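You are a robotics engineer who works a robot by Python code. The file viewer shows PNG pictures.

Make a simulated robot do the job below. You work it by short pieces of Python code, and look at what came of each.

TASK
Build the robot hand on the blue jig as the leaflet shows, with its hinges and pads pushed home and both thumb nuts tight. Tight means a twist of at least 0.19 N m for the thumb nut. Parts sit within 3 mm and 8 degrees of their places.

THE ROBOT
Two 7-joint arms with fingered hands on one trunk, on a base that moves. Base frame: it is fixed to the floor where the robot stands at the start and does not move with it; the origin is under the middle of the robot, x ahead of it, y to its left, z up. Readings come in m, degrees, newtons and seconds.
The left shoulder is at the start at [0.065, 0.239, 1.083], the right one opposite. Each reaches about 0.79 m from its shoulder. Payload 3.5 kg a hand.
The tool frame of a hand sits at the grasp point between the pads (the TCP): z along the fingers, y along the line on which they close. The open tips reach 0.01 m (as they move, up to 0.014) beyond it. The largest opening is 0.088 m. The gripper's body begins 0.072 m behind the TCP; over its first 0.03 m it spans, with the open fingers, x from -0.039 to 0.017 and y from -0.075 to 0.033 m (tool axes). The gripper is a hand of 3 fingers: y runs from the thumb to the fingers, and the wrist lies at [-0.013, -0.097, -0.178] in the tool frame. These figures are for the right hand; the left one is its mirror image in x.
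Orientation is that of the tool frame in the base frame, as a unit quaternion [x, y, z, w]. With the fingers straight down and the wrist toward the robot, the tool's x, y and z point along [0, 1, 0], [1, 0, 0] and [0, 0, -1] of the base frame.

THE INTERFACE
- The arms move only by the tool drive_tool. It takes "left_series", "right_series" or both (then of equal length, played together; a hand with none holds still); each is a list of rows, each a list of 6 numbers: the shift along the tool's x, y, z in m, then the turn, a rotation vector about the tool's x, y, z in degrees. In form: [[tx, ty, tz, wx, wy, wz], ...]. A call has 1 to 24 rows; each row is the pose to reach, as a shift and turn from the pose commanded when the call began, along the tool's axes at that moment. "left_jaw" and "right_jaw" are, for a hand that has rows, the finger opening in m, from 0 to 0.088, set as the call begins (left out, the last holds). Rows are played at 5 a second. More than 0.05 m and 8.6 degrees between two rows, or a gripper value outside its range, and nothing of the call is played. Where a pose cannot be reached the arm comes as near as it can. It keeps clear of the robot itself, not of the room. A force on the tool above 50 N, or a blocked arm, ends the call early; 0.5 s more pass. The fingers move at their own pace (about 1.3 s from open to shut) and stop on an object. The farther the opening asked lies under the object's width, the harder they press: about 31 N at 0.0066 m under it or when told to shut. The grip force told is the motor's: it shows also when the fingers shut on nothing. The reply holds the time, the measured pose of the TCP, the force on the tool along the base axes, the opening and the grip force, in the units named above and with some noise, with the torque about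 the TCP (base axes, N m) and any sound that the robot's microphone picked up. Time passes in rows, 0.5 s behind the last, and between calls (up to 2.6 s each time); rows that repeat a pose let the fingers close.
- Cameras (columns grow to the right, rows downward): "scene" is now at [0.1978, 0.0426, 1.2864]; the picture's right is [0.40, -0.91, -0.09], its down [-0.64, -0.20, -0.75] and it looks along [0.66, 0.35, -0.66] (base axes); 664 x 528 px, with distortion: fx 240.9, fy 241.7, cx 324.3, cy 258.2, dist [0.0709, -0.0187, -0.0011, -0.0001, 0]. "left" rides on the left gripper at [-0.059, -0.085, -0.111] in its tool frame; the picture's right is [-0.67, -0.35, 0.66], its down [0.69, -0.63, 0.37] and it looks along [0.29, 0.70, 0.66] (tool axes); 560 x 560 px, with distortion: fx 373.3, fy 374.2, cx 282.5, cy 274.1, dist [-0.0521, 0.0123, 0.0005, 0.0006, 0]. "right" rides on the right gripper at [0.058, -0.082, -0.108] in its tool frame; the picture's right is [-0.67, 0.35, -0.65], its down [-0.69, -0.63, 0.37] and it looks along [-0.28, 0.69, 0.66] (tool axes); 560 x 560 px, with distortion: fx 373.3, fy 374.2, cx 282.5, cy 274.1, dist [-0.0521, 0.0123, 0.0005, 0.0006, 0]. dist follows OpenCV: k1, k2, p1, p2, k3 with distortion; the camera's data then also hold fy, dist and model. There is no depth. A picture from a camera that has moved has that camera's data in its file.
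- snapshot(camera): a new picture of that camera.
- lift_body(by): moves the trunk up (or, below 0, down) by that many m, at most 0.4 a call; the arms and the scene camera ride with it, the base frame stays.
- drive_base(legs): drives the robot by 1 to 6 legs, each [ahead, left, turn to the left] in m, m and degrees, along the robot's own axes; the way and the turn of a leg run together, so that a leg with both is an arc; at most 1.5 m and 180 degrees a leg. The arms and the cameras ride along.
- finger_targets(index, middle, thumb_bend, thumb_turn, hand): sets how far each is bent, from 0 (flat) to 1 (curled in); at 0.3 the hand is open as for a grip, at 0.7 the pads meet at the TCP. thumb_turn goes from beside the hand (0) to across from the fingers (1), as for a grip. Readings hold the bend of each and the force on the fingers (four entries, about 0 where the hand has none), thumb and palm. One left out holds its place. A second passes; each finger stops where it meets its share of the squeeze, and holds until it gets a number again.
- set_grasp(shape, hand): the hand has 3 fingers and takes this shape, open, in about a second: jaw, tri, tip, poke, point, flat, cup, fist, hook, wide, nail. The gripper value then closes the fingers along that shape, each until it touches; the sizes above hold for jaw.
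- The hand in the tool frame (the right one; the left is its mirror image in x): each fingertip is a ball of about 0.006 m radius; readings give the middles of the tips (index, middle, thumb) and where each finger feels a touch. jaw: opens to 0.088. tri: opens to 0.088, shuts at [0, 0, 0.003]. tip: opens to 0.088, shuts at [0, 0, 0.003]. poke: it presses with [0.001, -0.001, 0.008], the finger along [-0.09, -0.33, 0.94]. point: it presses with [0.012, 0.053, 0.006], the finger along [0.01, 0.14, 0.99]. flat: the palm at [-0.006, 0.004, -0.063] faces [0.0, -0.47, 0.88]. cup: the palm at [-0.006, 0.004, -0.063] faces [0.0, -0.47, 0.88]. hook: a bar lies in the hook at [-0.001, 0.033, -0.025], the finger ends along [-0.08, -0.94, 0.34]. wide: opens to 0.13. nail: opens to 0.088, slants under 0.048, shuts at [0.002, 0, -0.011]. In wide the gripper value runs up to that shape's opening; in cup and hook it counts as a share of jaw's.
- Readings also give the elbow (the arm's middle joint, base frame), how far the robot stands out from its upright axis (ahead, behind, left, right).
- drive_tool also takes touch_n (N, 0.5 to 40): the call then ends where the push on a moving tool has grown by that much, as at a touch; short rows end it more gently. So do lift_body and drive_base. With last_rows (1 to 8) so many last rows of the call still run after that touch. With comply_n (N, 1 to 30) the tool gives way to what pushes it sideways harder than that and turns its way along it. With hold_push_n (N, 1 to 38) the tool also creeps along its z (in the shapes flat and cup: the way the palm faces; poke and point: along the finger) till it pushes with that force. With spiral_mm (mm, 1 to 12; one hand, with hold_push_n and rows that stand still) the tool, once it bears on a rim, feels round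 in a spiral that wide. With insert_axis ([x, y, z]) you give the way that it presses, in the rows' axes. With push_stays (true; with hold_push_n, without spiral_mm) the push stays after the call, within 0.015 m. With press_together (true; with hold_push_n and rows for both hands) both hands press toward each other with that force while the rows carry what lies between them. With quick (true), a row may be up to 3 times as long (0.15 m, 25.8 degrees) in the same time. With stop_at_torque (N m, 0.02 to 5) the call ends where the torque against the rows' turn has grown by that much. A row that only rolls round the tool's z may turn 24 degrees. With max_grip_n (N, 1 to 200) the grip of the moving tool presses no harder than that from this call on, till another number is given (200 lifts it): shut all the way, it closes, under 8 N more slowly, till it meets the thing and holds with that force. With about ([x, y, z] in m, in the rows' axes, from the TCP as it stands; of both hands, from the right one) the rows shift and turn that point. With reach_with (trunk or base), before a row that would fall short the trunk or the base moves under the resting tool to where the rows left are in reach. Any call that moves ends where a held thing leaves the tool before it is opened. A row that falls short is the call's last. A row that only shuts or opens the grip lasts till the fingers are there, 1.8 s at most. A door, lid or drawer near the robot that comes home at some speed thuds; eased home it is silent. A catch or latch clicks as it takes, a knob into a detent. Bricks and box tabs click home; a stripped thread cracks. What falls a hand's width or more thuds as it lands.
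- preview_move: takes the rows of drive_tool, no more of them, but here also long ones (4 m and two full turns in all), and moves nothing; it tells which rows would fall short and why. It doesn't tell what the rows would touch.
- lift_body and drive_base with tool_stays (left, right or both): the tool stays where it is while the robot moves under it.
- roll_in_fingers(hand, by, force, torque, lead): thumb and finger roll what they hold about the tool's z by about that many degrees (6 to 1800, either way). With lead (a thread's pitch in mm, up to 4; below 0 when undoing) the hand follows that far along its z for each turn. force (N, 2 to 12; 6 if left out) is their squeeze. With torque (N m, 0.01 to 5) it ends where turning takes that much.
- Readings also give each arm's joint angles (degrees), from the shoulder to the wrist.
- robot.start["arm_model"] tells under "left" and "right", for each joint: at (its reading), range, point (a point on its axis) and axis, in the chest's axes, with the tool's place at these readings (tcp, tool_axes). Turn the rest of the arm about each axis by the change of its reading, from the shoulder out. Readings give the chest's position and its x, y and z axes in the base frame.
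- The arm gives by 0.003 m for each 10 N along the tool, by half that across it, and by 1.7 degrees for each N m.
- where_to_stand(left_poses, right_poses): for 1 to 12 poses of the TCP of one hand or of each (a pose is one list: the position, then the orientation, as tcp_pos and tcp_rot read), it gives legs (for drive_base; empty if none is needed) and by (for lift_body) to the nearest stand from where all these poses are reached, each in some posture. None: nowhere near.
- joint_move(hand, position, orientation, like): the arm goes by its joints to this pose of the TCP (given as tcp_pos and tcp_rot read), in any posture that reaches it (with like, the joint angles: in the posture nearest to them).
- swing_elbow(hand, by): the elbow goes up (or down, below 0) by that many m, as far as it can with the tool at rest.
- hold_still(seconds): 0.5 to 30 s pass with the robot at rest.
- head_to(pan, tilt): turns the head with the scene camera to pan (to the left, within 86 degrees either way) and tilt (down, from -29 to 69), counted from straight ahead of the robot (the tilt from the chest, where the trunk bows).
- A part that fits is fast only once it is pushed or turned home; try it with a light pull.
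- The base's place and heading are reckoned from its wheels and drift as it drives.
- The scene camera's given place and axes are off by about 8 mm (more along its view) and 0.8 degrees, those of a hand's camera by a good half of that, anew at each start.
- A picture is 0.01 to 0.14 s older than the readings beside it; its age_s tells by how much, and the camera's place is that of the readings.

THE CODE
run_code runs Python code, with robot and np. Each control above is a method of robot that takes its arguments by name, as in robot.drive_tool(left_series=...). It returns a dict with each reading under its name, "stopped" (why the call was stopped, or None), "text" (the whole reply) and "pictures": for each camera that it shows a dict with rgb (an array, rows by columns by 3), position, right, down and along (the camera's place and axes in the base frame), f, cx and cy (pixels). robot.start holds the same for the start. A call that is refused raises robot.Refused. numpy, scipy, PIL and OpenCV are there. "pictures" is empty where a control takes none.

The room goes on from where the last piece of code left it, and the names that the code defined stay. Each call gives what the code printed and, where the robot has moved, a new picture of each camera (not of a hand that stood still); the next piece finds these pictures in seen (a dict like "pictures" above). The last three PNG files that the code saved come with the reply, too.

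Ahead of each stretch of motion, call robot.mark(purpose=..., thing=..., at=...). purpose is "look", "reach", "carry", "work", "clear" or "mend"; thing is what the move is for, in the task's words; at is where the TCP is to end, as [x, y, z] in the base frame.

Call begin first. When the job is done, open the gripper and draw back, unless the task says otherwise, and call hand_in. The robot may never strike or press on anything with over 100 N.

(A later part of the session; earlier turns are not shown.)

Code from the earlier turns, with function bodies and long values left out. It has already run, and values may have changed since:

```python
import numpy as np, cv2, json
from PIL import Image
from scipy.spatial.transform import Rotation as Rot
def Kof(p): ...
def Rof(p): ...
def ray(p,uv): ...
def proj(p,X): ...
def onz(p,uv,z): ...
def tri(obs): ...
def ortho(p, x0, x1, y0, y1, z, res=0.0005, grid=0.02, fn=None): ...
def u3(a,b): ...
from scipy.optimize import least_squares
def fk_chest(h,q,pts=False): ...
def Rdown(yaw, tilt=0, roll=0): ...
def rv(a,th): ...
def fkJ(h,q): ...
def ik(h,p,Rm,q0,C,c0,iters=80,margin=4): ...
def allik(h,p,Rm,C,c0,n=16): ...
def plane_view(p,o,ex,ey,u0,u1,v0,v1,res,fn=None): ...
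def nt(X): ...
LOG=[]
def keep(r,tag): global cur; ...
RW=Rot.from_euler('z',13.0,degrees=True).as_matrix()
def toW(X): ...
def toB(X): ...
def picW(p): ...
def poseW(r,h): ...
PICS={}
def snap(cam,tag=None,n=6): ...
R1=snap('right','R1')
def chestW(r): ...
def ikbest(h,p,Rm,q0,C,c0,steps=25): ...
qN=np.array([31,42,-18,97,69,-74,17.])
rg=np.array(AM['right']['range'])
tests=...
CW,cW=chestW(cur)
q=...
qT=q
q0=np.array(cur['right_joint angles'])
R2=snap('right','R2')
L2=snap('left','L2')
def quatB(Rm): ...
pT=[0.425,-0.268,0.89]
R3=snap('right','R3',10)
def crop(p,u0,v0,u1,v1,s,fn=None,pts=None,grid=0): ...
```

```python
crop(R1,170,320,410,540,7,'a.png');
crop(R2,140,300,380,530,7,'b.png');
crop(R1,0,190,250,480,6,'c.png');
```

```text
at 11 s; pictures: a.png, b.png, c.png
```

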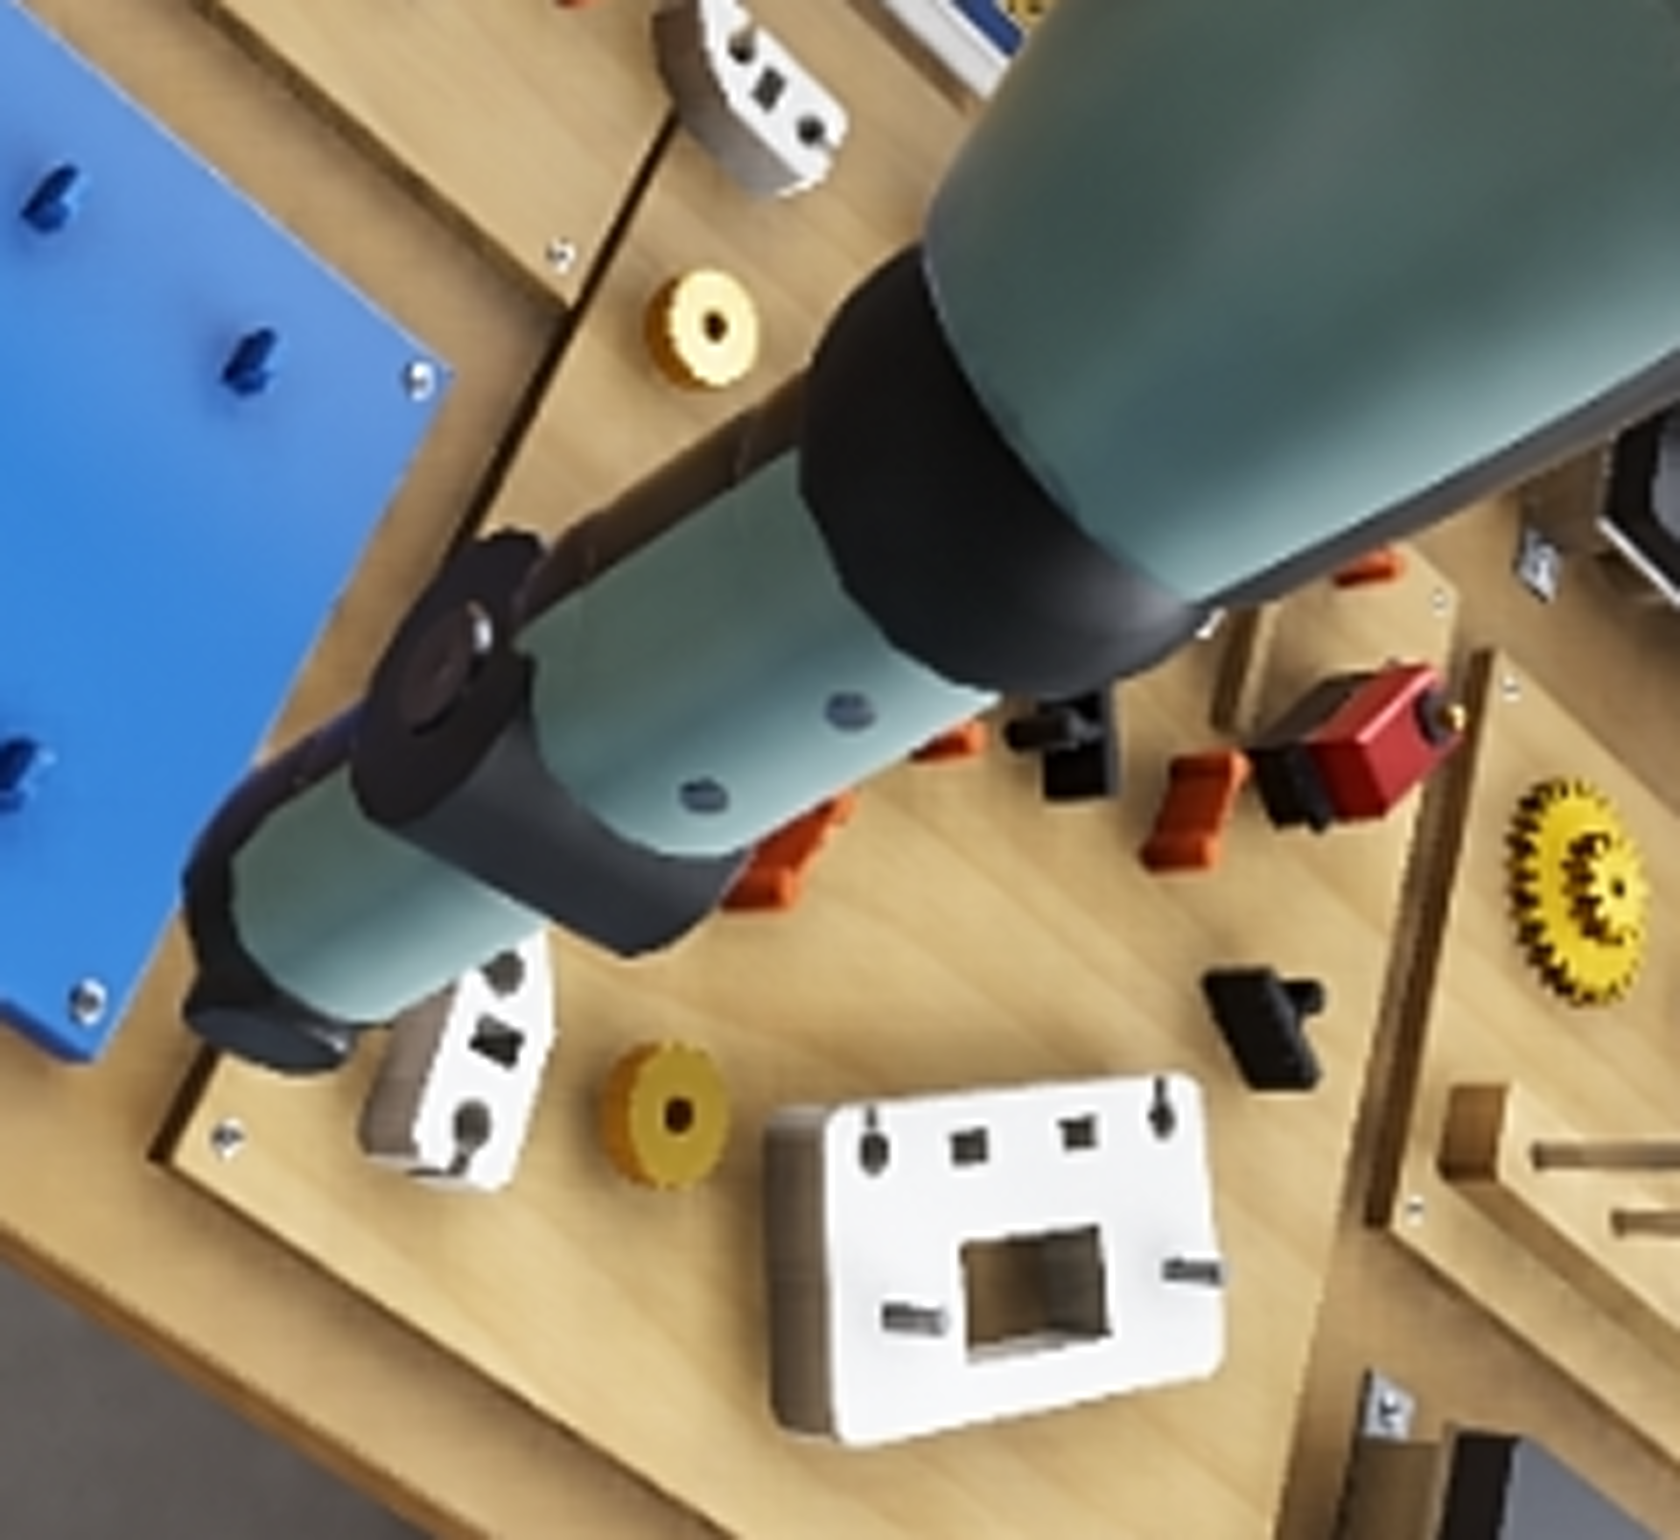

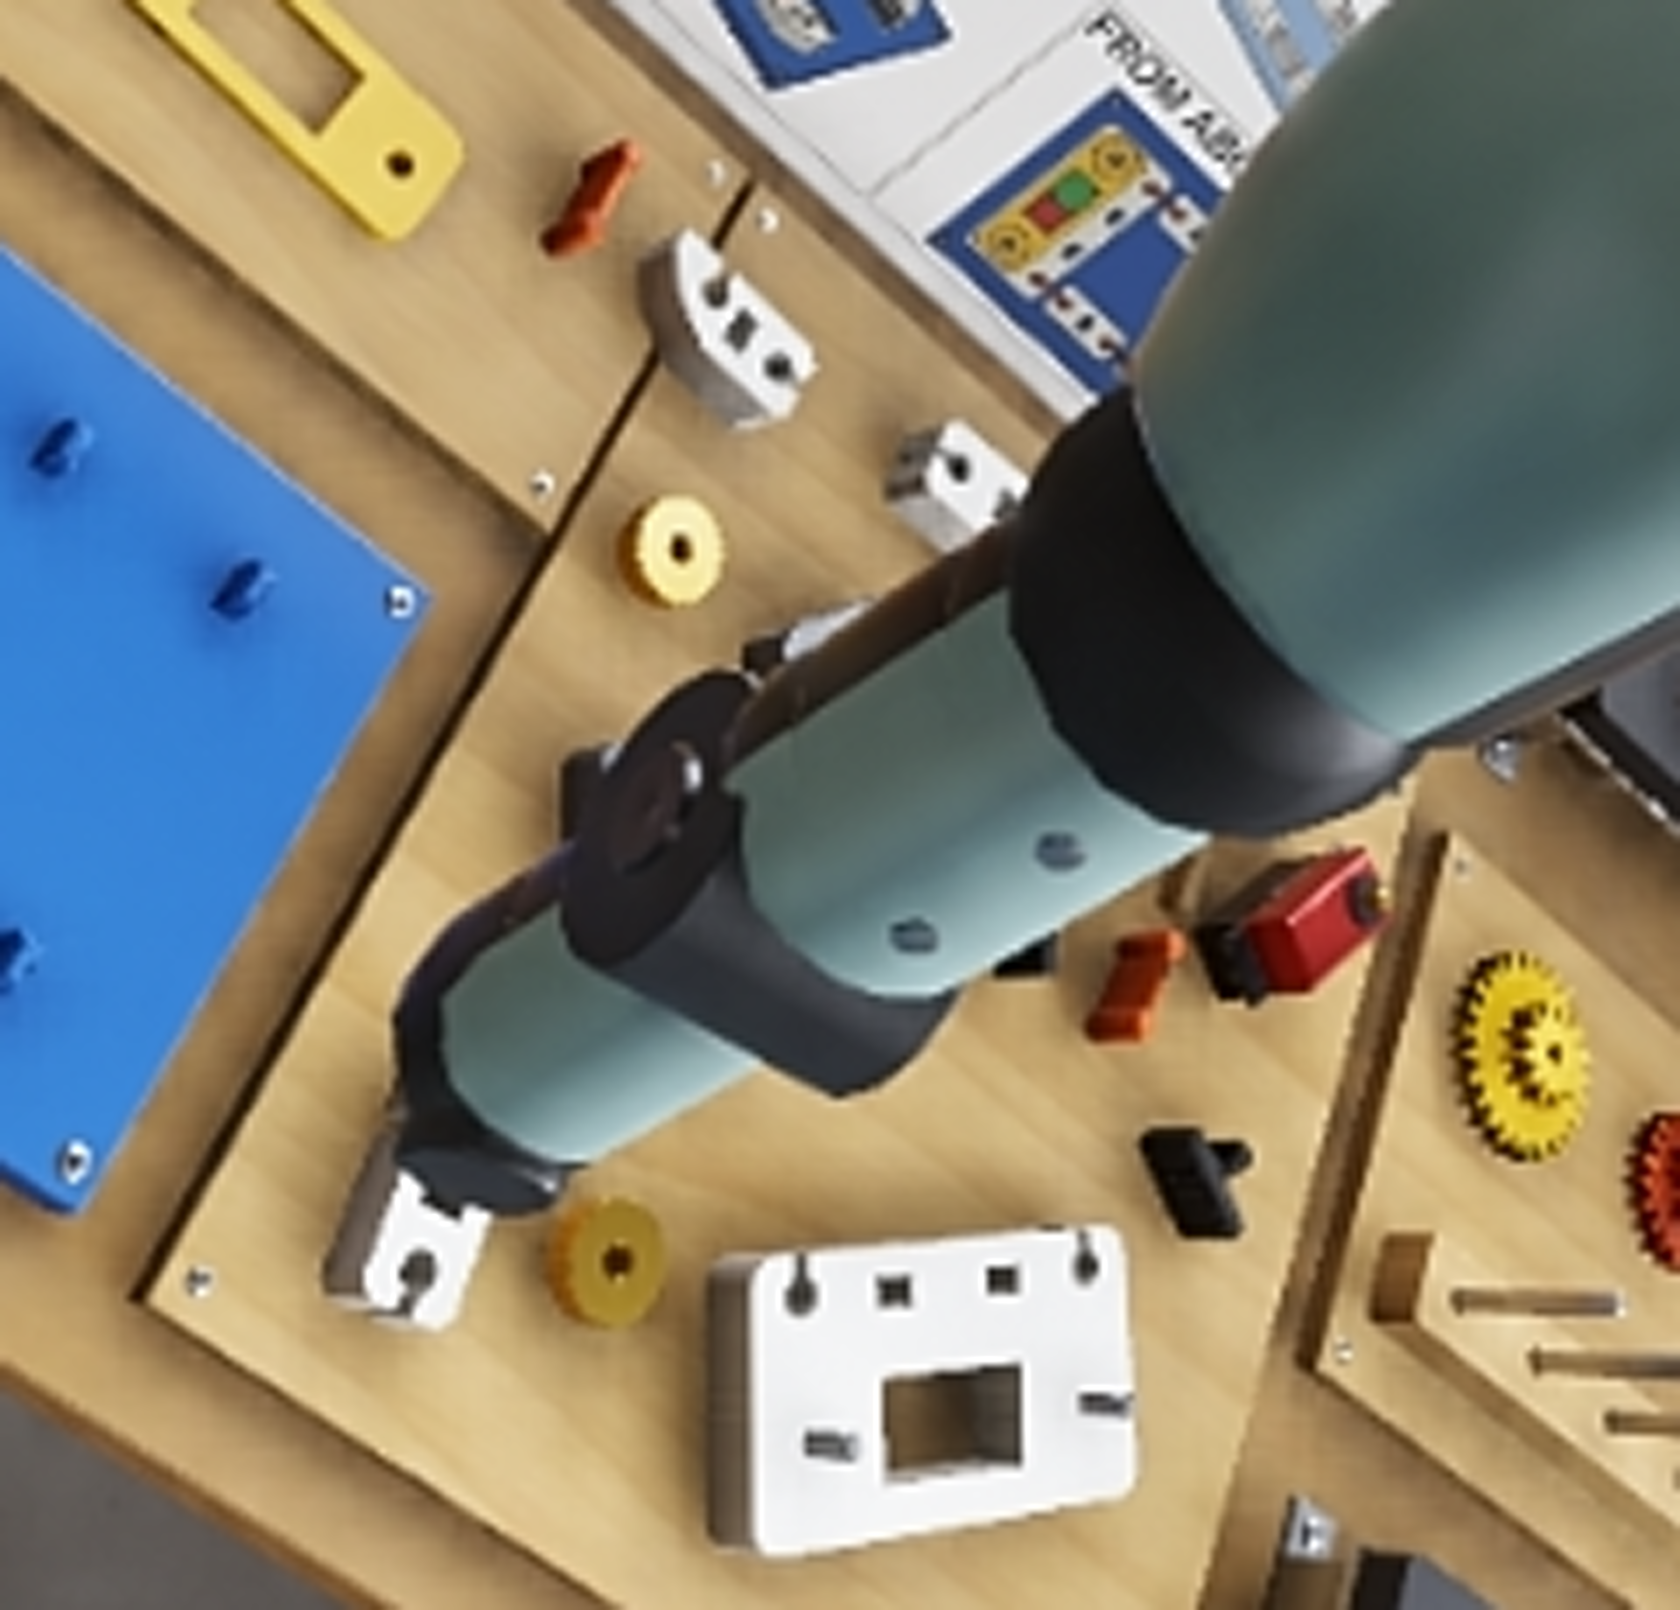

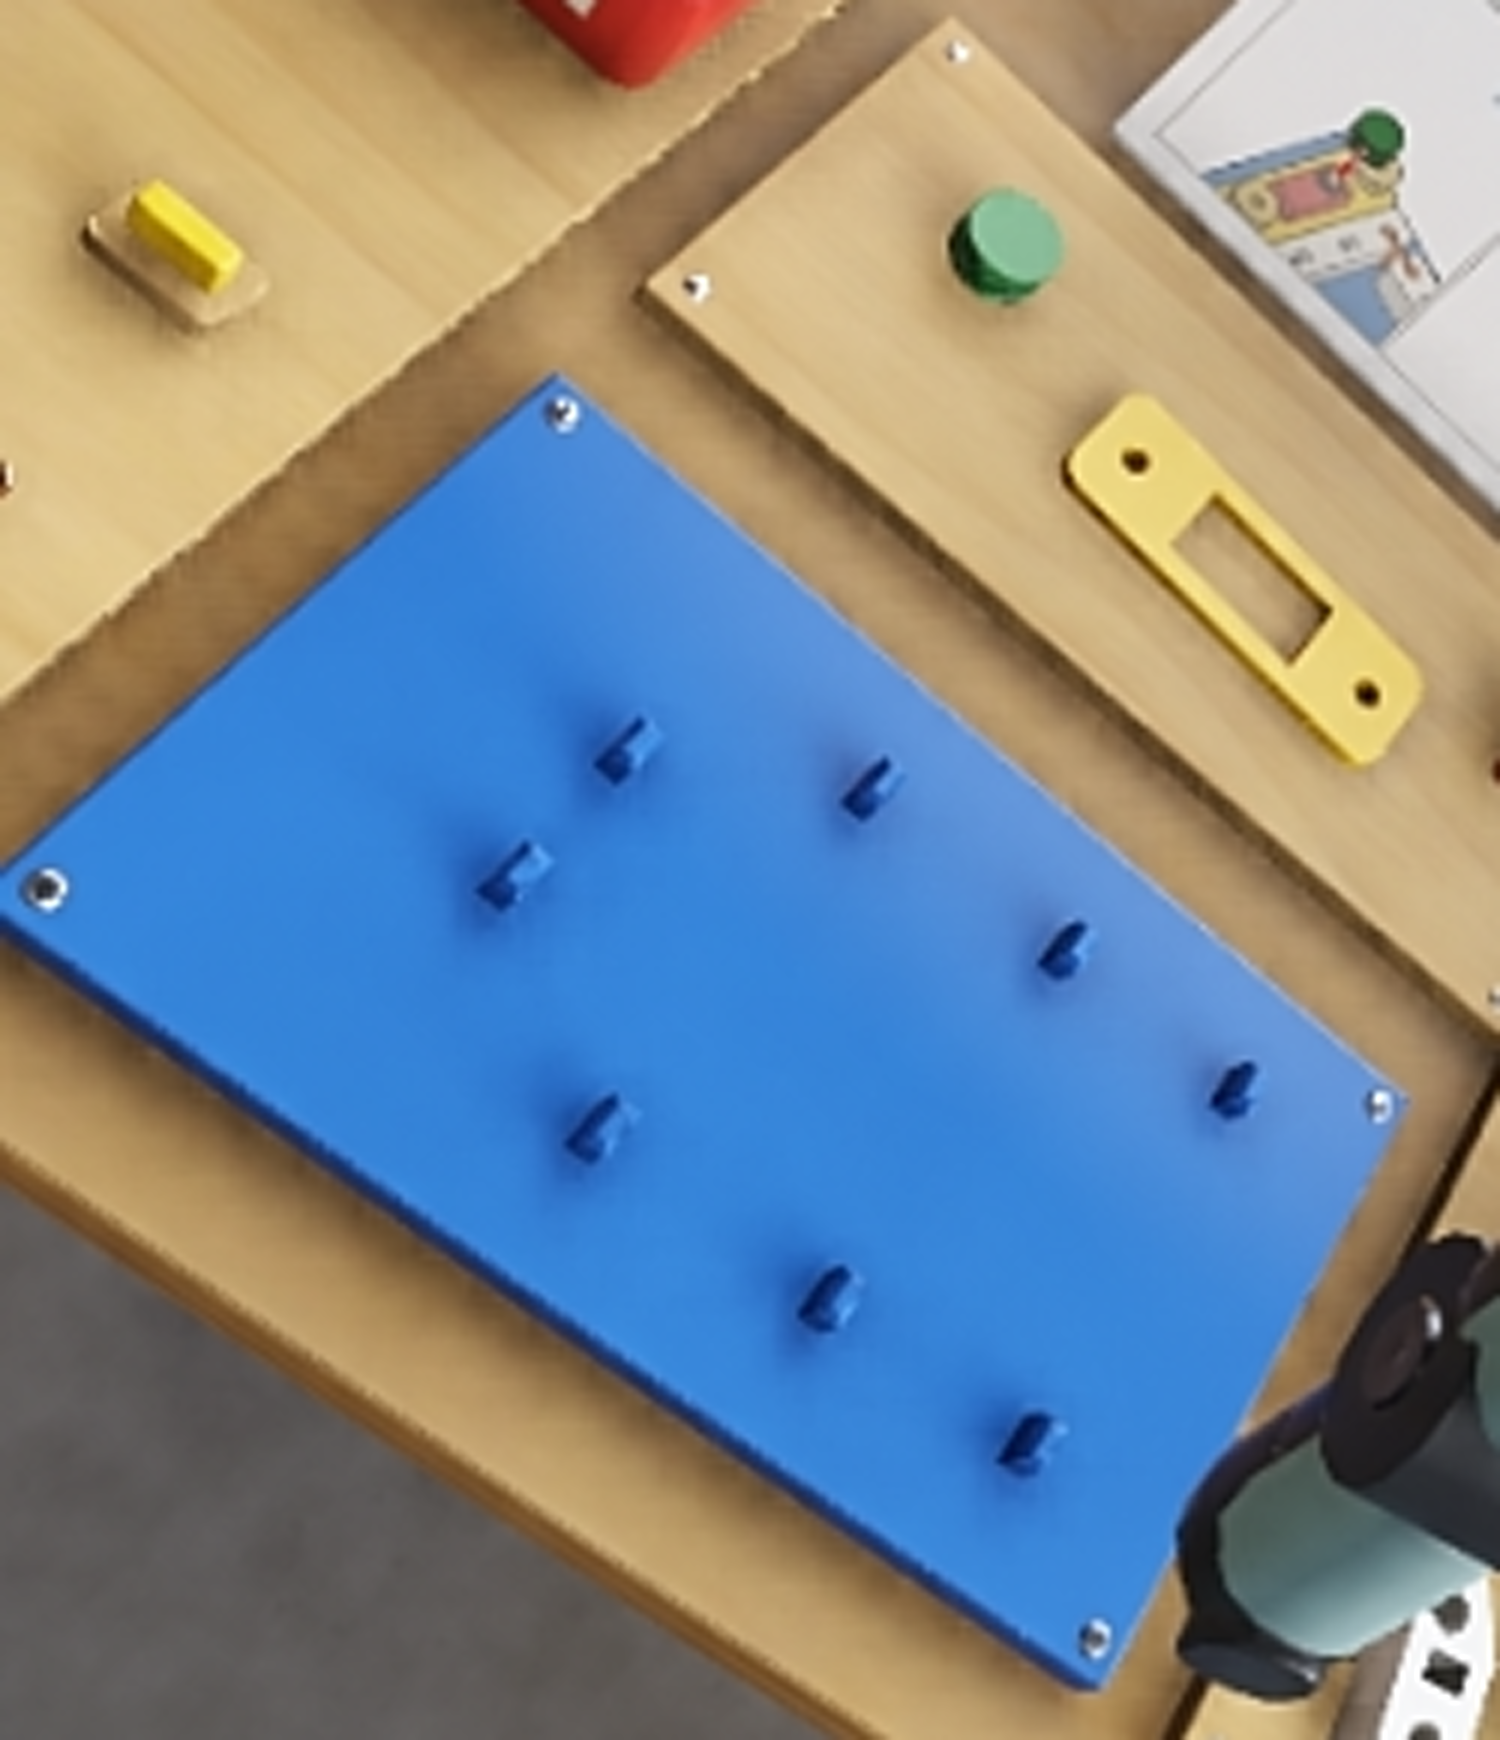

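```python
for t in ['R1','R2','R3','L1','L2']:
    p=PICS[t]; T,A=p['tcp']; print(t,A.T@(p['position']-T),Rot.from_matrix(A.T@Rof(p)).as_rotvec(degrees=True))
OBS=[]
def add(tag,u0,v0,s,d,sig=0.4):
    for n,(a,b) in d.items(): OBS.append((tag,n,np.array([(a+.5)/s-.5+u0,(b+.5)/s-.5+v0]),sig))
add('R3',20,220,4,dict(pA=(482,473),pB=(585,553),pC=(438,790),pD=(313,706),ph1=(654,635),ph2=(547,822),pk1=(731,506),pk2=(450,1001),nut1=(864,356),nut2=(1326,822),sBnl=(980,112),sJnr=(1087,96),sSnr=(1338,743),sSfr=(1519,1111),sBfl=(1486,1166),st1=(1637,611),st2=(1538,730),t1k=(969,186),t1h=(1004,245),t1p=(1041,282),t2h=(1473,1002),t2k=(1442,1038),t2p=(1499,983)))
add('R1',170,320,7,dict(pA=(968,1361),pB=(960,1240),pC=(1104,1223),pD=(1112,1334),ph1=(969,1145),ph2=(1079,1132),pk1=(874,1152),pk2=(1162,1118),nut1=(679,1114),nut2=(715,326),sBnl=(227,1138),sJnr=(87,1002),sSnr=(560,255),t1k=(471,1124),t1h=(497,1041),t1p=(504,971),t2h=(769,89),t2k=(810,129),t2p=(742,47),sJfr=(420,380),sBfr=(1440,602),sGfl=(1511,686),sGnl=(1413,1209)))
add('R1',0,190,6,dict(st1=(1135,461),st2=(1367,694),sJfl=(562,412),sJnl=(45,890),sSnl=(695,286),sSfl=(958,50)))
add('R2',140,300,7,dict(pA=(884,1482),pB=(882,1373),pC=(1023,1360),pD=(1024,1464),ph1=(895,1291),ph2=(1002,1279),pk1=(801,1296),pk2=(1086,1266),nut1=(618,1262),nut2=(680,548),sBnl=(198,1282),sJnr=(74,1162),sSnr=(541,485),sSfr=(715,171),sBfl=(768,219),st2=(401,164),t1k=(418,1270),t2h=(741,330),t2k=(778,367),t2p=(716,293),sJfr=(399,602),sGfl=(1461,866),sGnl=(1343,1351)))
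add('L0',0,0,3,dict(pA=(1434,552),pB=(1363,557),pC=(1377,461),pD=(1438,449),ph1=(1316,559),ph2=(1326,482),pk1=(1303,625),pk2=(1331,423),nut1=(1269,750),nut2=(941,744),sBnl=(1245,1012),sJnr=(1167,1087),sSnr=(920,820),sBfl=(833,702),st2=(783,906),t1k=(1240,885),t1h=(1207,870),t1p=(1173,864),sJfr=(951,899),sJnl=(783,1586),sJfl=(650,1321),sGnl=(1443,209),sGfl=(1187,195),t2h=(853,720),t2k=(873,693)),0.5)
add('R0',0,0,3,dict(sGnl=(497,604),sGfl=(587,441),sBfr=(541,398),ph1=(123,450),ph2=(211,470),pk1=(45,430),pk2=(277,482),pB=(112,485),pC=(225,508)),0.6)
for t,c in(('L0','left'),('R0','right')): PICS[t]['cam']=c
CAL={'left':np.zeros(6),'right':np.zeros(6),'scene':np.zeros(6)}
def corr(p,d,e=None,b=None):
    q=dict(p); Rr=Rof(p); pos=p['position']+Rr@d[:3]; Rr=Rr@Rot.from_rotvec(d[3:]).as_matrix()
    if e is not None: pos=pos+e[:3]; Rr=Rot.from_rotvec(e[3:]).as_matrix()@Rr
    if b is not None:
        Rb=Rot.from_rotvec([0,0,b[2]]).as_matrix(); pos=Rb@pos+[b[0],b[1],0]; Rr=Rb@Rr
    q['position']=pos; q['right'],q['down'],q['along']=Rr.T; return q
PT={}; ERR={}; BOFF=np.zeros(3)
def cal(p): 
    if isinstance(p,str): return corr(PICS[p],CAL[PICS[p]['cam']],ERR.get(p),BOFF if p in('L0','R0') else None)
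    return corr(p,CAL[p['cam']])
def BA(verbose=True,sp=0.0003,sr=0.0008):
    global BOFF
    from collections import Counter
    cnt=Counter(o[1] for o in OBS); names=[n for n in cnt if cnt[n]>=2]
    obs=[o for o in OBS if o[1] in names]; tags=sorted({o[0] for o in obs})
    X0=np.array([tri([(cal(o[0]),o[2]) for o in obs if o[1]==n])[0] for n in names])
    cams=['left','right','scene']; nT=len(tags)
    G={t:([names.index(o[1]) for o in obs if o[0]==t],np.array([o[2] for o in obs if o[0]==t]),np.array([o[3] for o in obs if o[0]==t])) for t in tags}
    def f(x):
        c=x[:18].reshape(3,6); b=x[18:21]; e=x[21:21+6*nT].reshape(nT,6); X=x[21+6*nT:].reshape(-1,3)
        out=[]
        for i,t in enumerate(tags):
            p=corr(PICS[t],c[cams.index(PICS[t]['cam'])],e[i],b if t in('L0','R0') else None)
            idx,uv,sg=G[t]; out.append(((proj(p,X[idx])-uv)/sg[:,None]).ravel())
        out+=[(c[:2]/np.r_[[0.003]*3,[0.005]*3]).ravel(),c[2]/np.r_[[0.006]*3,[0.01]*3],b/[0.01,0.01,0.01],(e/np.r_[[sp]*3,[sr]*3]).ravel()]
        return np.concatenate(out)
    x0=np.r_[np.concatenate([CAL[c] for c in cams]),BOFF,np.zeros(6*nT),X0.ravel()]
    s=least_squares(f,x0,x_scale=0.001,loss='soft_l1',f_scale=2)
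    x=s.x; cov=np.linalg.inv(s.jac.T@s.jac); sd=np.sqrt(np.diag(cov))
    for i,c in enumerate(cams): CAL[c]=x[6*i:6*i+6]
    BOFF=x[18:21]
    for i,t in enumerate(tags): ERR[t]=x[21+6*i:27+6*i]
    for i,n in enumerate(names): PT[n]=x[21+6*nT+3*i:24+6*nT+3*i]
    if verbose:
        for i,c in enumerate(cams): print(c,(CAL[c]*1000).round(2),(sd[6*i:6*i+6]*1000).round(2))
        print('boff',BOFF)
        for t in tags:
            idx,uv,sg=G[t]; e=np.linalg.norm(proj(cal(t),[PT[names[i]] for i in idx])-uv,axis=1)
            print(t,len(e),'rms %.2f'%np.sqrt((e**2).mean()),[(names[idx[i]],round(e[i],1)) for i in np.where(e>0.9)[0]],(ERR[t]*1000).round(2))
BA()
for n in PT: print(n,(PT[n]*1000).round(1))
```

```text
R1 [ 0.058  -0.0812 -0.107 ] [-41.5157  46.9083 130.7403]
R2 [ 0.0586 -0.0808 -0.1074] [-41.5095  46.9827 130.7038]
R3 [ 0.0577 -0.0835 -0.1087] [-41.5582  46.842  130.8462]
L1 [-0.0584 -0.0848 -0.1094] [ -41.5915  -46.8449 -130.8004]
L2 [-0.0606 -0.0845 -0.1105] [ -41.5147  -46.9294 -130.8098]
left [ 0.84  1.95  8.32 -5.89  0.35  0.96] [2.25 1.89 2.94 3.73 2.71 3.21]
right [  1.06  -0.53 -12.28  -7.49  -0.62  -6.36] [2.1  1.55 2.45 3.23 2.7  3.22]
scene [-0.  0.  0. -0.  0. -0.] [ 6.  6.  6. 10. 10. 10.]
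boff [ 0.0023  0.0031 -0.0011]
L0 25 rms 0.62 [('pA', np.float64(2.1)), ('pB', np.float64(1.2)), ('pk1', np.float64(1.0))] [ 0.02  0.02 -0.04  0.08  0.09  0.07]
R0 9 rms 0.42 [] [-0.02 -0.01 -0.04 -0.05  0.18 -0.05]
R1 27 rms 0.22 [] [ 0.17  0.08  0.1  -0.02 -0.73  0.24]
R2 23 rms 0.20 [] [-0.17 -0.06 -0.06 -0.05  0.69 -0.69]
R3 23 rms 0.23 [] [-0.   -0.02  0.05 -0.03  0.01  0.46]
pA [ 398.3 -271.2  787.2]
pB [ 416.1 -261.1  787.4]
pC [ 436.7 -295.5  787.9]
pD [ 419.1 -305.8  787.4]
ph1 [ 432.2 -255.9  787.3]
ph2 [ 448.6 -283.   787.3]
pk1 [ 419.3 -233.3  787.4]
pk2 [ 462.4 -304.6  787.7]
nut1 [ 404.3 -190.5  783.2]
nut2 [ 538.1 -126.4  782.9]
sBnl [ 360.9 -115.6  768.8]
sJnr [364.9 -80.  771.6]
sSnr [534.9 -93.9 768.3]
sSfr [633.8 -91.5 768.8]
sBfl [ 633.6 -110.7  769. ]
st1 [573.1  58.3 774. ]
st2 [571.  -21.1 773.6]
t1k [ 380.2 -147.8  786.5]
t1h [ 394.2 -145.8  786.3]
t1p [ 404.6 -141.   787.3]
t2h [ 591.5 -111.4  786.8]
t2k [ 590.7 -125.5  786.4]
t2p [ 594.1 -100.6  787.3]
sJfr [489.6 -77.6 772.7]
sBfr [ 636.7 -373.2  770. ]
sGfl [ 632.1 -406.   770.7]
sGnl [ 494.3 -409.   770.3]
sJfl [485.9 151.1 772.7]
sJnl [361.1 148.9 771.3]
at 11 s; pictures: none, as the robot has not moved
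```

```python
for tag,r in LOG: print(tag,toW(r['left_tcp_pos']),r['left_tcp_rot'],toW(r['right_tcp_pos']),r['right_tcp_rot'])
T,A=R3['tcp']; tips=np.array(cur['right_fingertips'])@A.T+T
print(proj(R3,tips),proj(cal('R3'),tips))
def circ(p,X,rad,n=24):
    d=X-p['position']; d/=np.linalg.norm(d); a=np.cross(d,[0,0,1.]); a/=np.linalg.norm(a); b=np.cross(d,a)
    th=np.linspace(0,2*np.pi,n,endpoint=False); return proj(p,X+rad*(np.cos(th)[:,None]*a+np.sin(th)[:,None]*b))
im1=crop(R3,180,230,350,490,5,None,np.vstack([circ(R3,X,0.006) for X in tips]))
im2=crop(R3,180,230,350,490,5,None,np.vstack([circ(cal('R3'),X,0.006) for X in tips]))
Image.fromarray(np.hstack([im1,im2])).save('a.png')
```

```text
drive [0.3494 0.3984 1.0149] [0.623, 0.782, -0.001, -0.001] [0.3397 0.0534 1.0906] [0.623, 0.782, -0.001, -0.001]
lift [0.3512 0.4026 1.1028] [0.623, 0.782, -0.001, 0.0] [0.342  0.0559 1.1789] [0.623, 0.782, -0.002, 0.001]
jm [0.3497 0.4009 1.1038] [0.623, 0.782, -0.001, 0.0] [ 0.4259 -0.2657  0.8892] [-0.351, 0.937, -0.001, 0.0]
head [0.3498 0.4009 1.1038] [0.623, 0.782, -0.001, 0.0] [ 0.426  -0.2657  0.8892] [-0.351, 0.937, -0.001, 0.0]
[[301.8602 260.3101]
 [319.4304 278.6218]
 [214.4476 464.8895]] [[298.9193 259.6833]
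 [315.3711 276.9128]
 [217.1729 444.546 ]]
at 11 s; pictures: a.png
```

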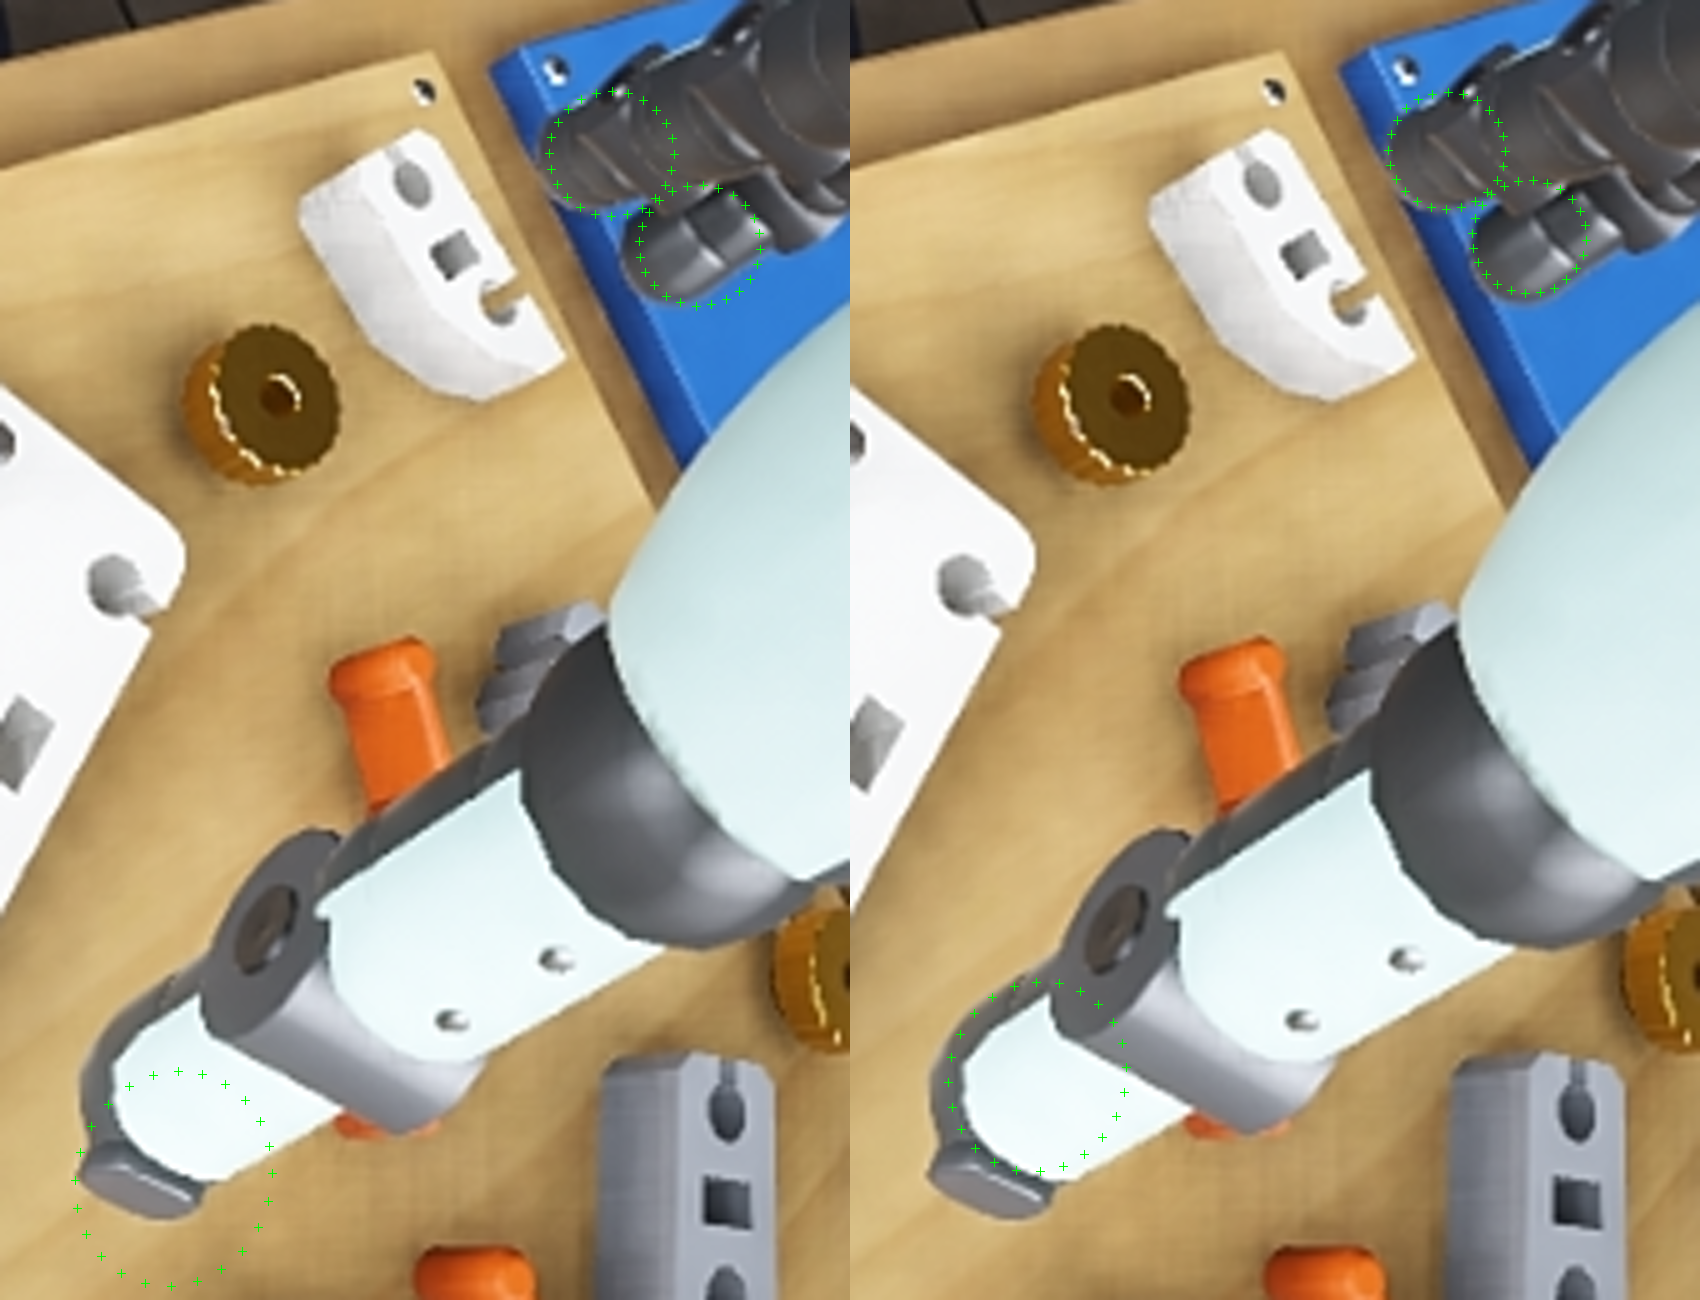

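```python
def mount(p):
    T,A=p['tcp']; return A.T@(p['position']-T),A.T@Rof(p)
MNT={'right':mount(R3),'left':(np.array([-0.0596,-0.0857,-0.1104]),mount(L2)[1])}
def virt(h,T,A):
    p=dict(R3 if h=='right' else L2); t,M=MNT[h]; p['position']=np.array(T)+A@t; p['right'],p['down'],p['along']=(A@M).T; p['cam']=h; return cal(p)
J=[PT['sJnl'],PT['sJfl'],PT['sJfr'],PT['sJnr'],[0.385,0.11,0.83],[0.465,0.11,0.83],[0.385,-0.04,0.83],[0.465,-0.04,0.83],[0.425,0.03,0.78]]
for T,yaw,tilt in [((0.505,0.235,0.845),-78,0),((0.505,0.235,0.86),-72,10),((0.505,0.225,0.87),-68,12)]:
    A=Rdown(yaw,tilt); v=virt('left',T,A); print(v['position']); print(proj(v,J).round(0).tolist())
    for q,e in allik('left',T,A,CW,cW,8): print('   ',q.round(0),e.round(2))
print(cur['left_joint angles'])
print(onz(cal('R1'),[(121,204),(148,165),(88,108),(45,140)],0.80))
```

```text
[0.4328 0.3029 0.9486]
[[555.0, 92.0], [356.0, 237.0], [280.0, 82.0], [381.0, -20.0], [433.0, 9.0], [309.0, 122.0], [340.0, -52.0], [265.0, 32.0], [364.0, 74.0]]
    [  95.  -10.  127.   84.  -19. -117. -102.] [0.34 0.12 1.14]
    [ 70. -17.  86.  84.  91. 149.  -4.] [0.3  0.12 1.03]
    [ 101.   55. -138.   84. -158.  -36. -104.] [0.32 0.39 1.24]
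    [  42.   53.  -37.   84. -109.   78.  101.] [0.23 0.44 1.04]
    [  84.   64. -107.   84.  158.  -39.  -71.] [0.29 0.44 1.19]
    [ 62. -16.  73.  84.  95. 157.  -3.] [0.29 0.14 1.01]
[0.421  0.3109 0.9479]
[[628.0, 134.0], [403.0, 264.0], [350.0, 108.0], [460.0, 13.0], [498.0, 47.0], [366.0, 150.0], [418.0, -16.0], [338.0, 62.0], [430.0, 105.0]]
    [  42.   -4.   45.   87.   93. -156.  -18.] [0.24 0.21 0.94]
    [ 99.  -3. 138.  87.  80. 120.  -6.] [0.35 0.15 1.17]
    [ 38.   2.  35.  87. 158. 146.  44.] [0.23 0.24 0.93]
    [  42.   -4.   44.   87.   93. -155.  -18.] [0.24 0.21 0.94]
    [  30.   20.   11.   86.  101. -118.  -24.] [0.21 0.33 0.93]
    [  30.   23.    8.   86. -152.  114.   80.] [0.2  0.35 0.94]
[0.4147 0.2977 0.9544]
[[682.0, 168.0], [427.0, 287.0], [380.0, 113.0], [502.0, 17.0], [543.0, 69.0], [396.0, 169.0], [460.0, -11.0], [370.0, 67.0], [466.0, 117.0]]
    [ 33.  52. -26.  90. 113. -70. -32.] [0.2  0.45 1.02]
    [ 80. -17. 105.  92.  89. 151.  -7.] [0.31 0.11 1.07]
    [  43.   -8.   48.   91.   90. -155.  -17.] [0.24 0.19 0.94]
    [  29.   19.   12.   90.   99. -115.  -21.] [0.2  0.33 0.93]
    [ 99.  -7. 134.  91.  84. 125.  -5.] [0.35 0.13 1.16]
    [ 35.  56. -32.  91. 116. -64. -35.] [0.2  0.46 1.04]
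    [ 84. -16. 110.  92.  88. 147.  -7.] [0.32 0.11 1.08]
[-31.3, 87.6, 58.2, 130.9, 112.2, -88.8, 59.5]
[[0.5518 0.1758 0.8   ]
 [0.6311 0.1943 0.8   ]
 [0.6267 0.2954 0.8   ]
 [0.5429 0.2835 0.8   ]]
at 11 s; pictures: none, as the robot has not moved
```

```python
J2=np.array([[0.372,0.14,0.772],[0.478,0.14,0.772],[0.478,-0.075,0.772],[0.372,-0.075,0.772],[0.385,0.11,0.835],[0.465,0.11,0.835],[0.385,-0.04,0.83],[0.465,-0.04,0.83]])
for camp in [(0.43,0.30,0.93),(0.45,0.31,0.92)]:
  for yaw,tilt,roll in [(-82,8,0),(-80,12,0),(-78,14,0),(-80,14,10),(-76,16,10)]:
    A=Rdown(yaw,tilt,roll); v=virt('left',(0,0,0),A); T=np.array(camp)-v['position']; v=virt('left',T,A)
    print(camp,yaw,tilt,roll,T.round(3),proj(v,J2).round(0).astype(int).tolist())
```

```text
(0.43, 0.3, 0.93) -82 8 0 [0.499 0.214 0.839] [[532, 133], [368, 262], [299, 128], [381, 44], [424, 42], [304, 160], [343, 9], [272, 87]]
(0.43, 0.3, 0.93) -80 12 0 [0.503 0.21  0.846] [[570, 147], [393, 274], [328, 137], [414, 55], [458, 53], [332, 169], [376, 20], [303, 97]]
(0.43, 0.3, 0.93) -78 14 0 [0.507 0.21  0.849] [[598, 151], [410, 277], [348, 137], [437, 55], [482, 53], [350, 170], [399, 19], [323, 97]]
(0.43, 0.3, 0.93) -80 14 10 [0.52  0.213 0.86 ] [[641, 78], [448, 244], [364, 110], [447, 7], [497, -4], [371, 143], [402, -23], [334, 73]]
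(0.43, 0.3, 0.93) -76 16 10 [0.527 0.217 0.864] [[697, 66], [474, 236], [394, 95], [487, -13], [542, -25], [400, 130], [440, -45], [364, 56]]
(0.45, 0.31, 0.92) -82 8 0 [0.519 0.224 0.829] [[550, 82], [379, 222], [305, 103], [388, 15], [439, -14], [314, 114], [351, -26], [279, 57]]
(0.45, 0.31, 0.92) -80 12 0 [0.523 0.22  0.836] [[591, 95], [406, 234], [335, 113], [422, 27], [475, -3], [344, 124], [385, -14], [310, 68]]
(0.45, 0.31, 0.92) -78 14 0 [0.527 0.22  0.839] [[621, 97], [424, 237], [355, 113], [446, 26], [502, -4], [364, 124], [409, -15], [331, 67]]
(0.45, 0.31, 0.92) -80 14 10 [0.54  0.223 0.85 ] [[664, 13], [459, 200], [368, 84], [453, -26], [512, -71], [379, 94], [408, -61], [338, 41]]
(0.45, 0.31, 0.92) -76 16 10 [0.547 0.227 0.854] [[731, -8], [487, 191], [399, 68], [496, -49], [564, -100], [410, 79], [449, -87], [370, 22]]
at 11 s; pictures: none, as the robot has not moved
```

```python
from scipy.spatial.transform import Slerp
def yaw_of(A): return np.degrees(np.arctan2(A[1,1],A[0,1]))
def rows_from(base,poses):
    T0,A0=base
    return [[float(a) for a in np.r_[A0.T@(T-T0),Rot.from_matrix(A0.T@A).as_rotvec(degrees=True)]] for T,A in poses]
def smooth_path(base,wps,vmax=0.04,wmax=7.5,blend=0.03,nmin=2,ease=True):
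    # wps: list of (pos,Rm); corners rounded, speed eased
    P=[np.array(base[0],float)]+[np.array(w[0],float) for w in wps]; Rs=Rot.from_matrix([base[1]]+[w[1] for w in wps])
    seg=[max(np.linalg.norm(P[i+1]-P[i])/vmax,np.degrees((Rs[i].inv()*Rs[i+1]).magnitude())/wmax,1e-3) for i in range(len(P)-1)]
    s=np.r_[0,np.cumsum(seg)]; sl=Slerp(s,Rs); P=np.array(P)
    def at(u): 
        u=np.clip(u,0,s[-1]); return np.array([np.interp(u,s,P[:,k]) for k in range(3)]),sl(u)
    n=max(nmin,int(np.ceil(s[-1]+(1.0 if ease else 0))))
    w=np.ones(n)
    if ease and n>=3: w[0]=w[-1]=0.5
    us=np.cumsum(w)/w.sum()*s[-1]; out=[]
    for i,u in enumerate(us):
        T,Rq=at(u)
        if i<n-1 and blend:
            h=min(blend/vmax,u,s[-1]-u); T=np.mean([at(u+d)[0] for d in np.linspace(-h,h,7)],0)
        out.append((T,Rq.as_matrix()))
    return out
baseL=poseW(cur,'left'); AL=Rdown(-82,8); TL=np.array([0.499,0.214,0.842])
pl=smooth_path(baseL,[(TL+[-0.02,0.02,0.06],Rdown(-72,7)),(TL,AL)])
rows=rows_from(baseL,pl); print(len(rows))
r=robot.preview_move(left_series=rows); print(r)
```

```text
13
{'stopped': None, 'text': 'every row is in reach\nleft fingertips at the last pose, as now bent (base frame): [[0.508, 0.712, 0.848], [0.522, 0.716, 0.847], [0.478, 0.805, 0.835]]', 'every row is in reach': '', 'left fingertips at the last pose, as now bent (base frame)': [[0.508, 0.712, 0.848], [0.522, 0.716, 0.847], [0.478, 0.805, 0.835]], 'pictures': {}}
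at 11 s; pictures: scene
```

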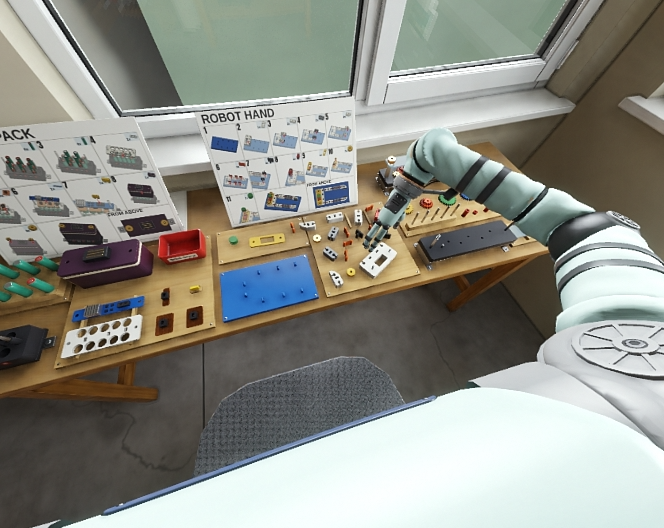

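```python
robot.mark(purpose='look',thing='pegs of the blue jig',at=list(toB(TL)))
r=keep(robot.drive_tool(left_series=rows,left_jaw=0.004),'left to watch')
print(r['stopped'],poseW(r,'left'),r['left_joint angles'],toW(r['left_elbow']),r['left_fingertips'],r['chest position'],r['pictures'].keys())
print(poseW(r,'right'))
```

```text
None (array([0.501 , 0.2111, 0.844 ]), array([[ 0.99  ,  0.1402,  0.0182],
       [ 0.1414, -0.9805, -0.1365],
       [-0.0013,  0.1377, -0.9905]])) [38.2, 48.1, -30.3, 83.1, 118.8, -81.1, -40.8] [0.2261 0.43   1.0177] [[-0.0057, 0.0057, 0.003], [0.0087, 0.0078, 0.0034], [-0.0005, -0.0094, 0.0021]] [0.0657, 0.4411, 1.1777] dict_keys([])
(array([ 0.4258, -0.2662,  0.8892]), array([[-0.8824, -0.4706,  0.0003],
       [-0.4706,  0.8824, -0.002 ],
       [ 0.0007, -0.0019, -1.    ]]))
at 15 s; pictures: scene, left
```

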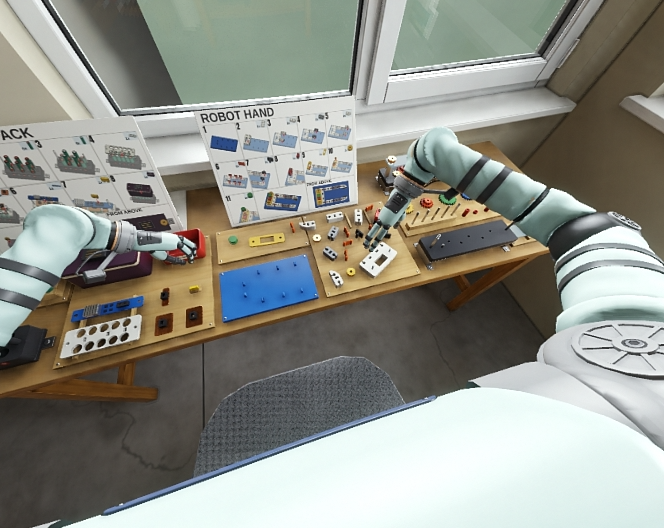

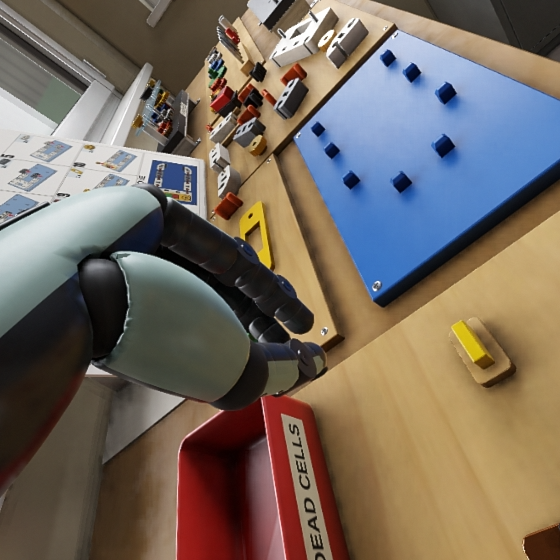

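```python
L3=snap('left','L3',12); print(mount(L3)[0])
class View:
    def __init__(s,p,X,span,size=900,aspect=1.0,up=(0,0,1),gamma=1.0):
        s.p=p; d=np.array(X,float)-p['position']; D=np.linalg.norm(d); d/=D
        rt=np.cross(d,up); rt/=np.linalg.norm(rt); dn=np.cross(d,rt)
        s.w=size; s.h=int(size*aspect); f=size*D/span
        s.c=dict(position=p['position'],right=rt,down=dn,along=d,f=f,fy=f,cx=s.w/2,cy=s.h/2,dist=np.zeros(5))
        U,V=np.meshgrid(np.arange(s.w),np.arange(s.h))
        uv=s.back(np.c_[U.ravel(),V.ravel()]).astype(np.float32)
        im=cv2.remap(p['rgb'],uv[:,0].reshape(U.shape),uv[:,1].reshape(U.shape),cv2.INTER_CUBIC)
        if gamma!=1: im=(255*(im/255.)**gamma).astype(np.uint8)
        s.im=np.ascontiguousarray(im)
    def back(s,uv):
        uv=np.array(uv,float).reshape(-1,2); c=s.c
        d=c['along']+((uv[:,0]-c['cx'])/c['f'])[:,None]*c['right']+((uv[:,1]-c['cy'])/c['f'])[:,None]*c['down']
        return proj(s.p,c['position']+d)
    def pts(s,X,col=(0,255,0),size=7):
        for u,v in proj(s.c,X): cv2.drawMarker(s.im,(int(round(u)),int(round(v))),col,cv2.MARKER_CROSS,size,1)
        return s
    def dots(s,X,col=(0,255,0)):
        for u,v in proj(s.c,X): cv2.circle(s.im,(int(round(u*16)),int(round(v*16))),16,col,-1,cv2.LINE_AA,4)
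        return s
    def lines(s,Ls,col=(0,255,0)):
        for l in Ls:
            cv2.polylines(s.im,[np.round(proj(s.c,l)*16).astype(np.int32)],False,col,1,cv2.LINE_AA,4)
        return s
    def save(s,fn): Image.fromarray(s.im).save(fn); return s
def addv(tag,v,d,sig=0.4):
    for n,uv in d.items(): OBS.append((tag,n,v.back(uv)[0],sig))
v1=View(cal('L3'),[0.425,0.06,0.775],0.2,1600,0.7,gamma=0.8).save('a.png')
v2=View(cal('L3'),[0.49,-0.17,0.775],0.34,1600,0.5).save('b.png')
```

```text
[-0.0592 -0.0838 -0.1094]
at 15 s; pictures: a.png, b.png
```

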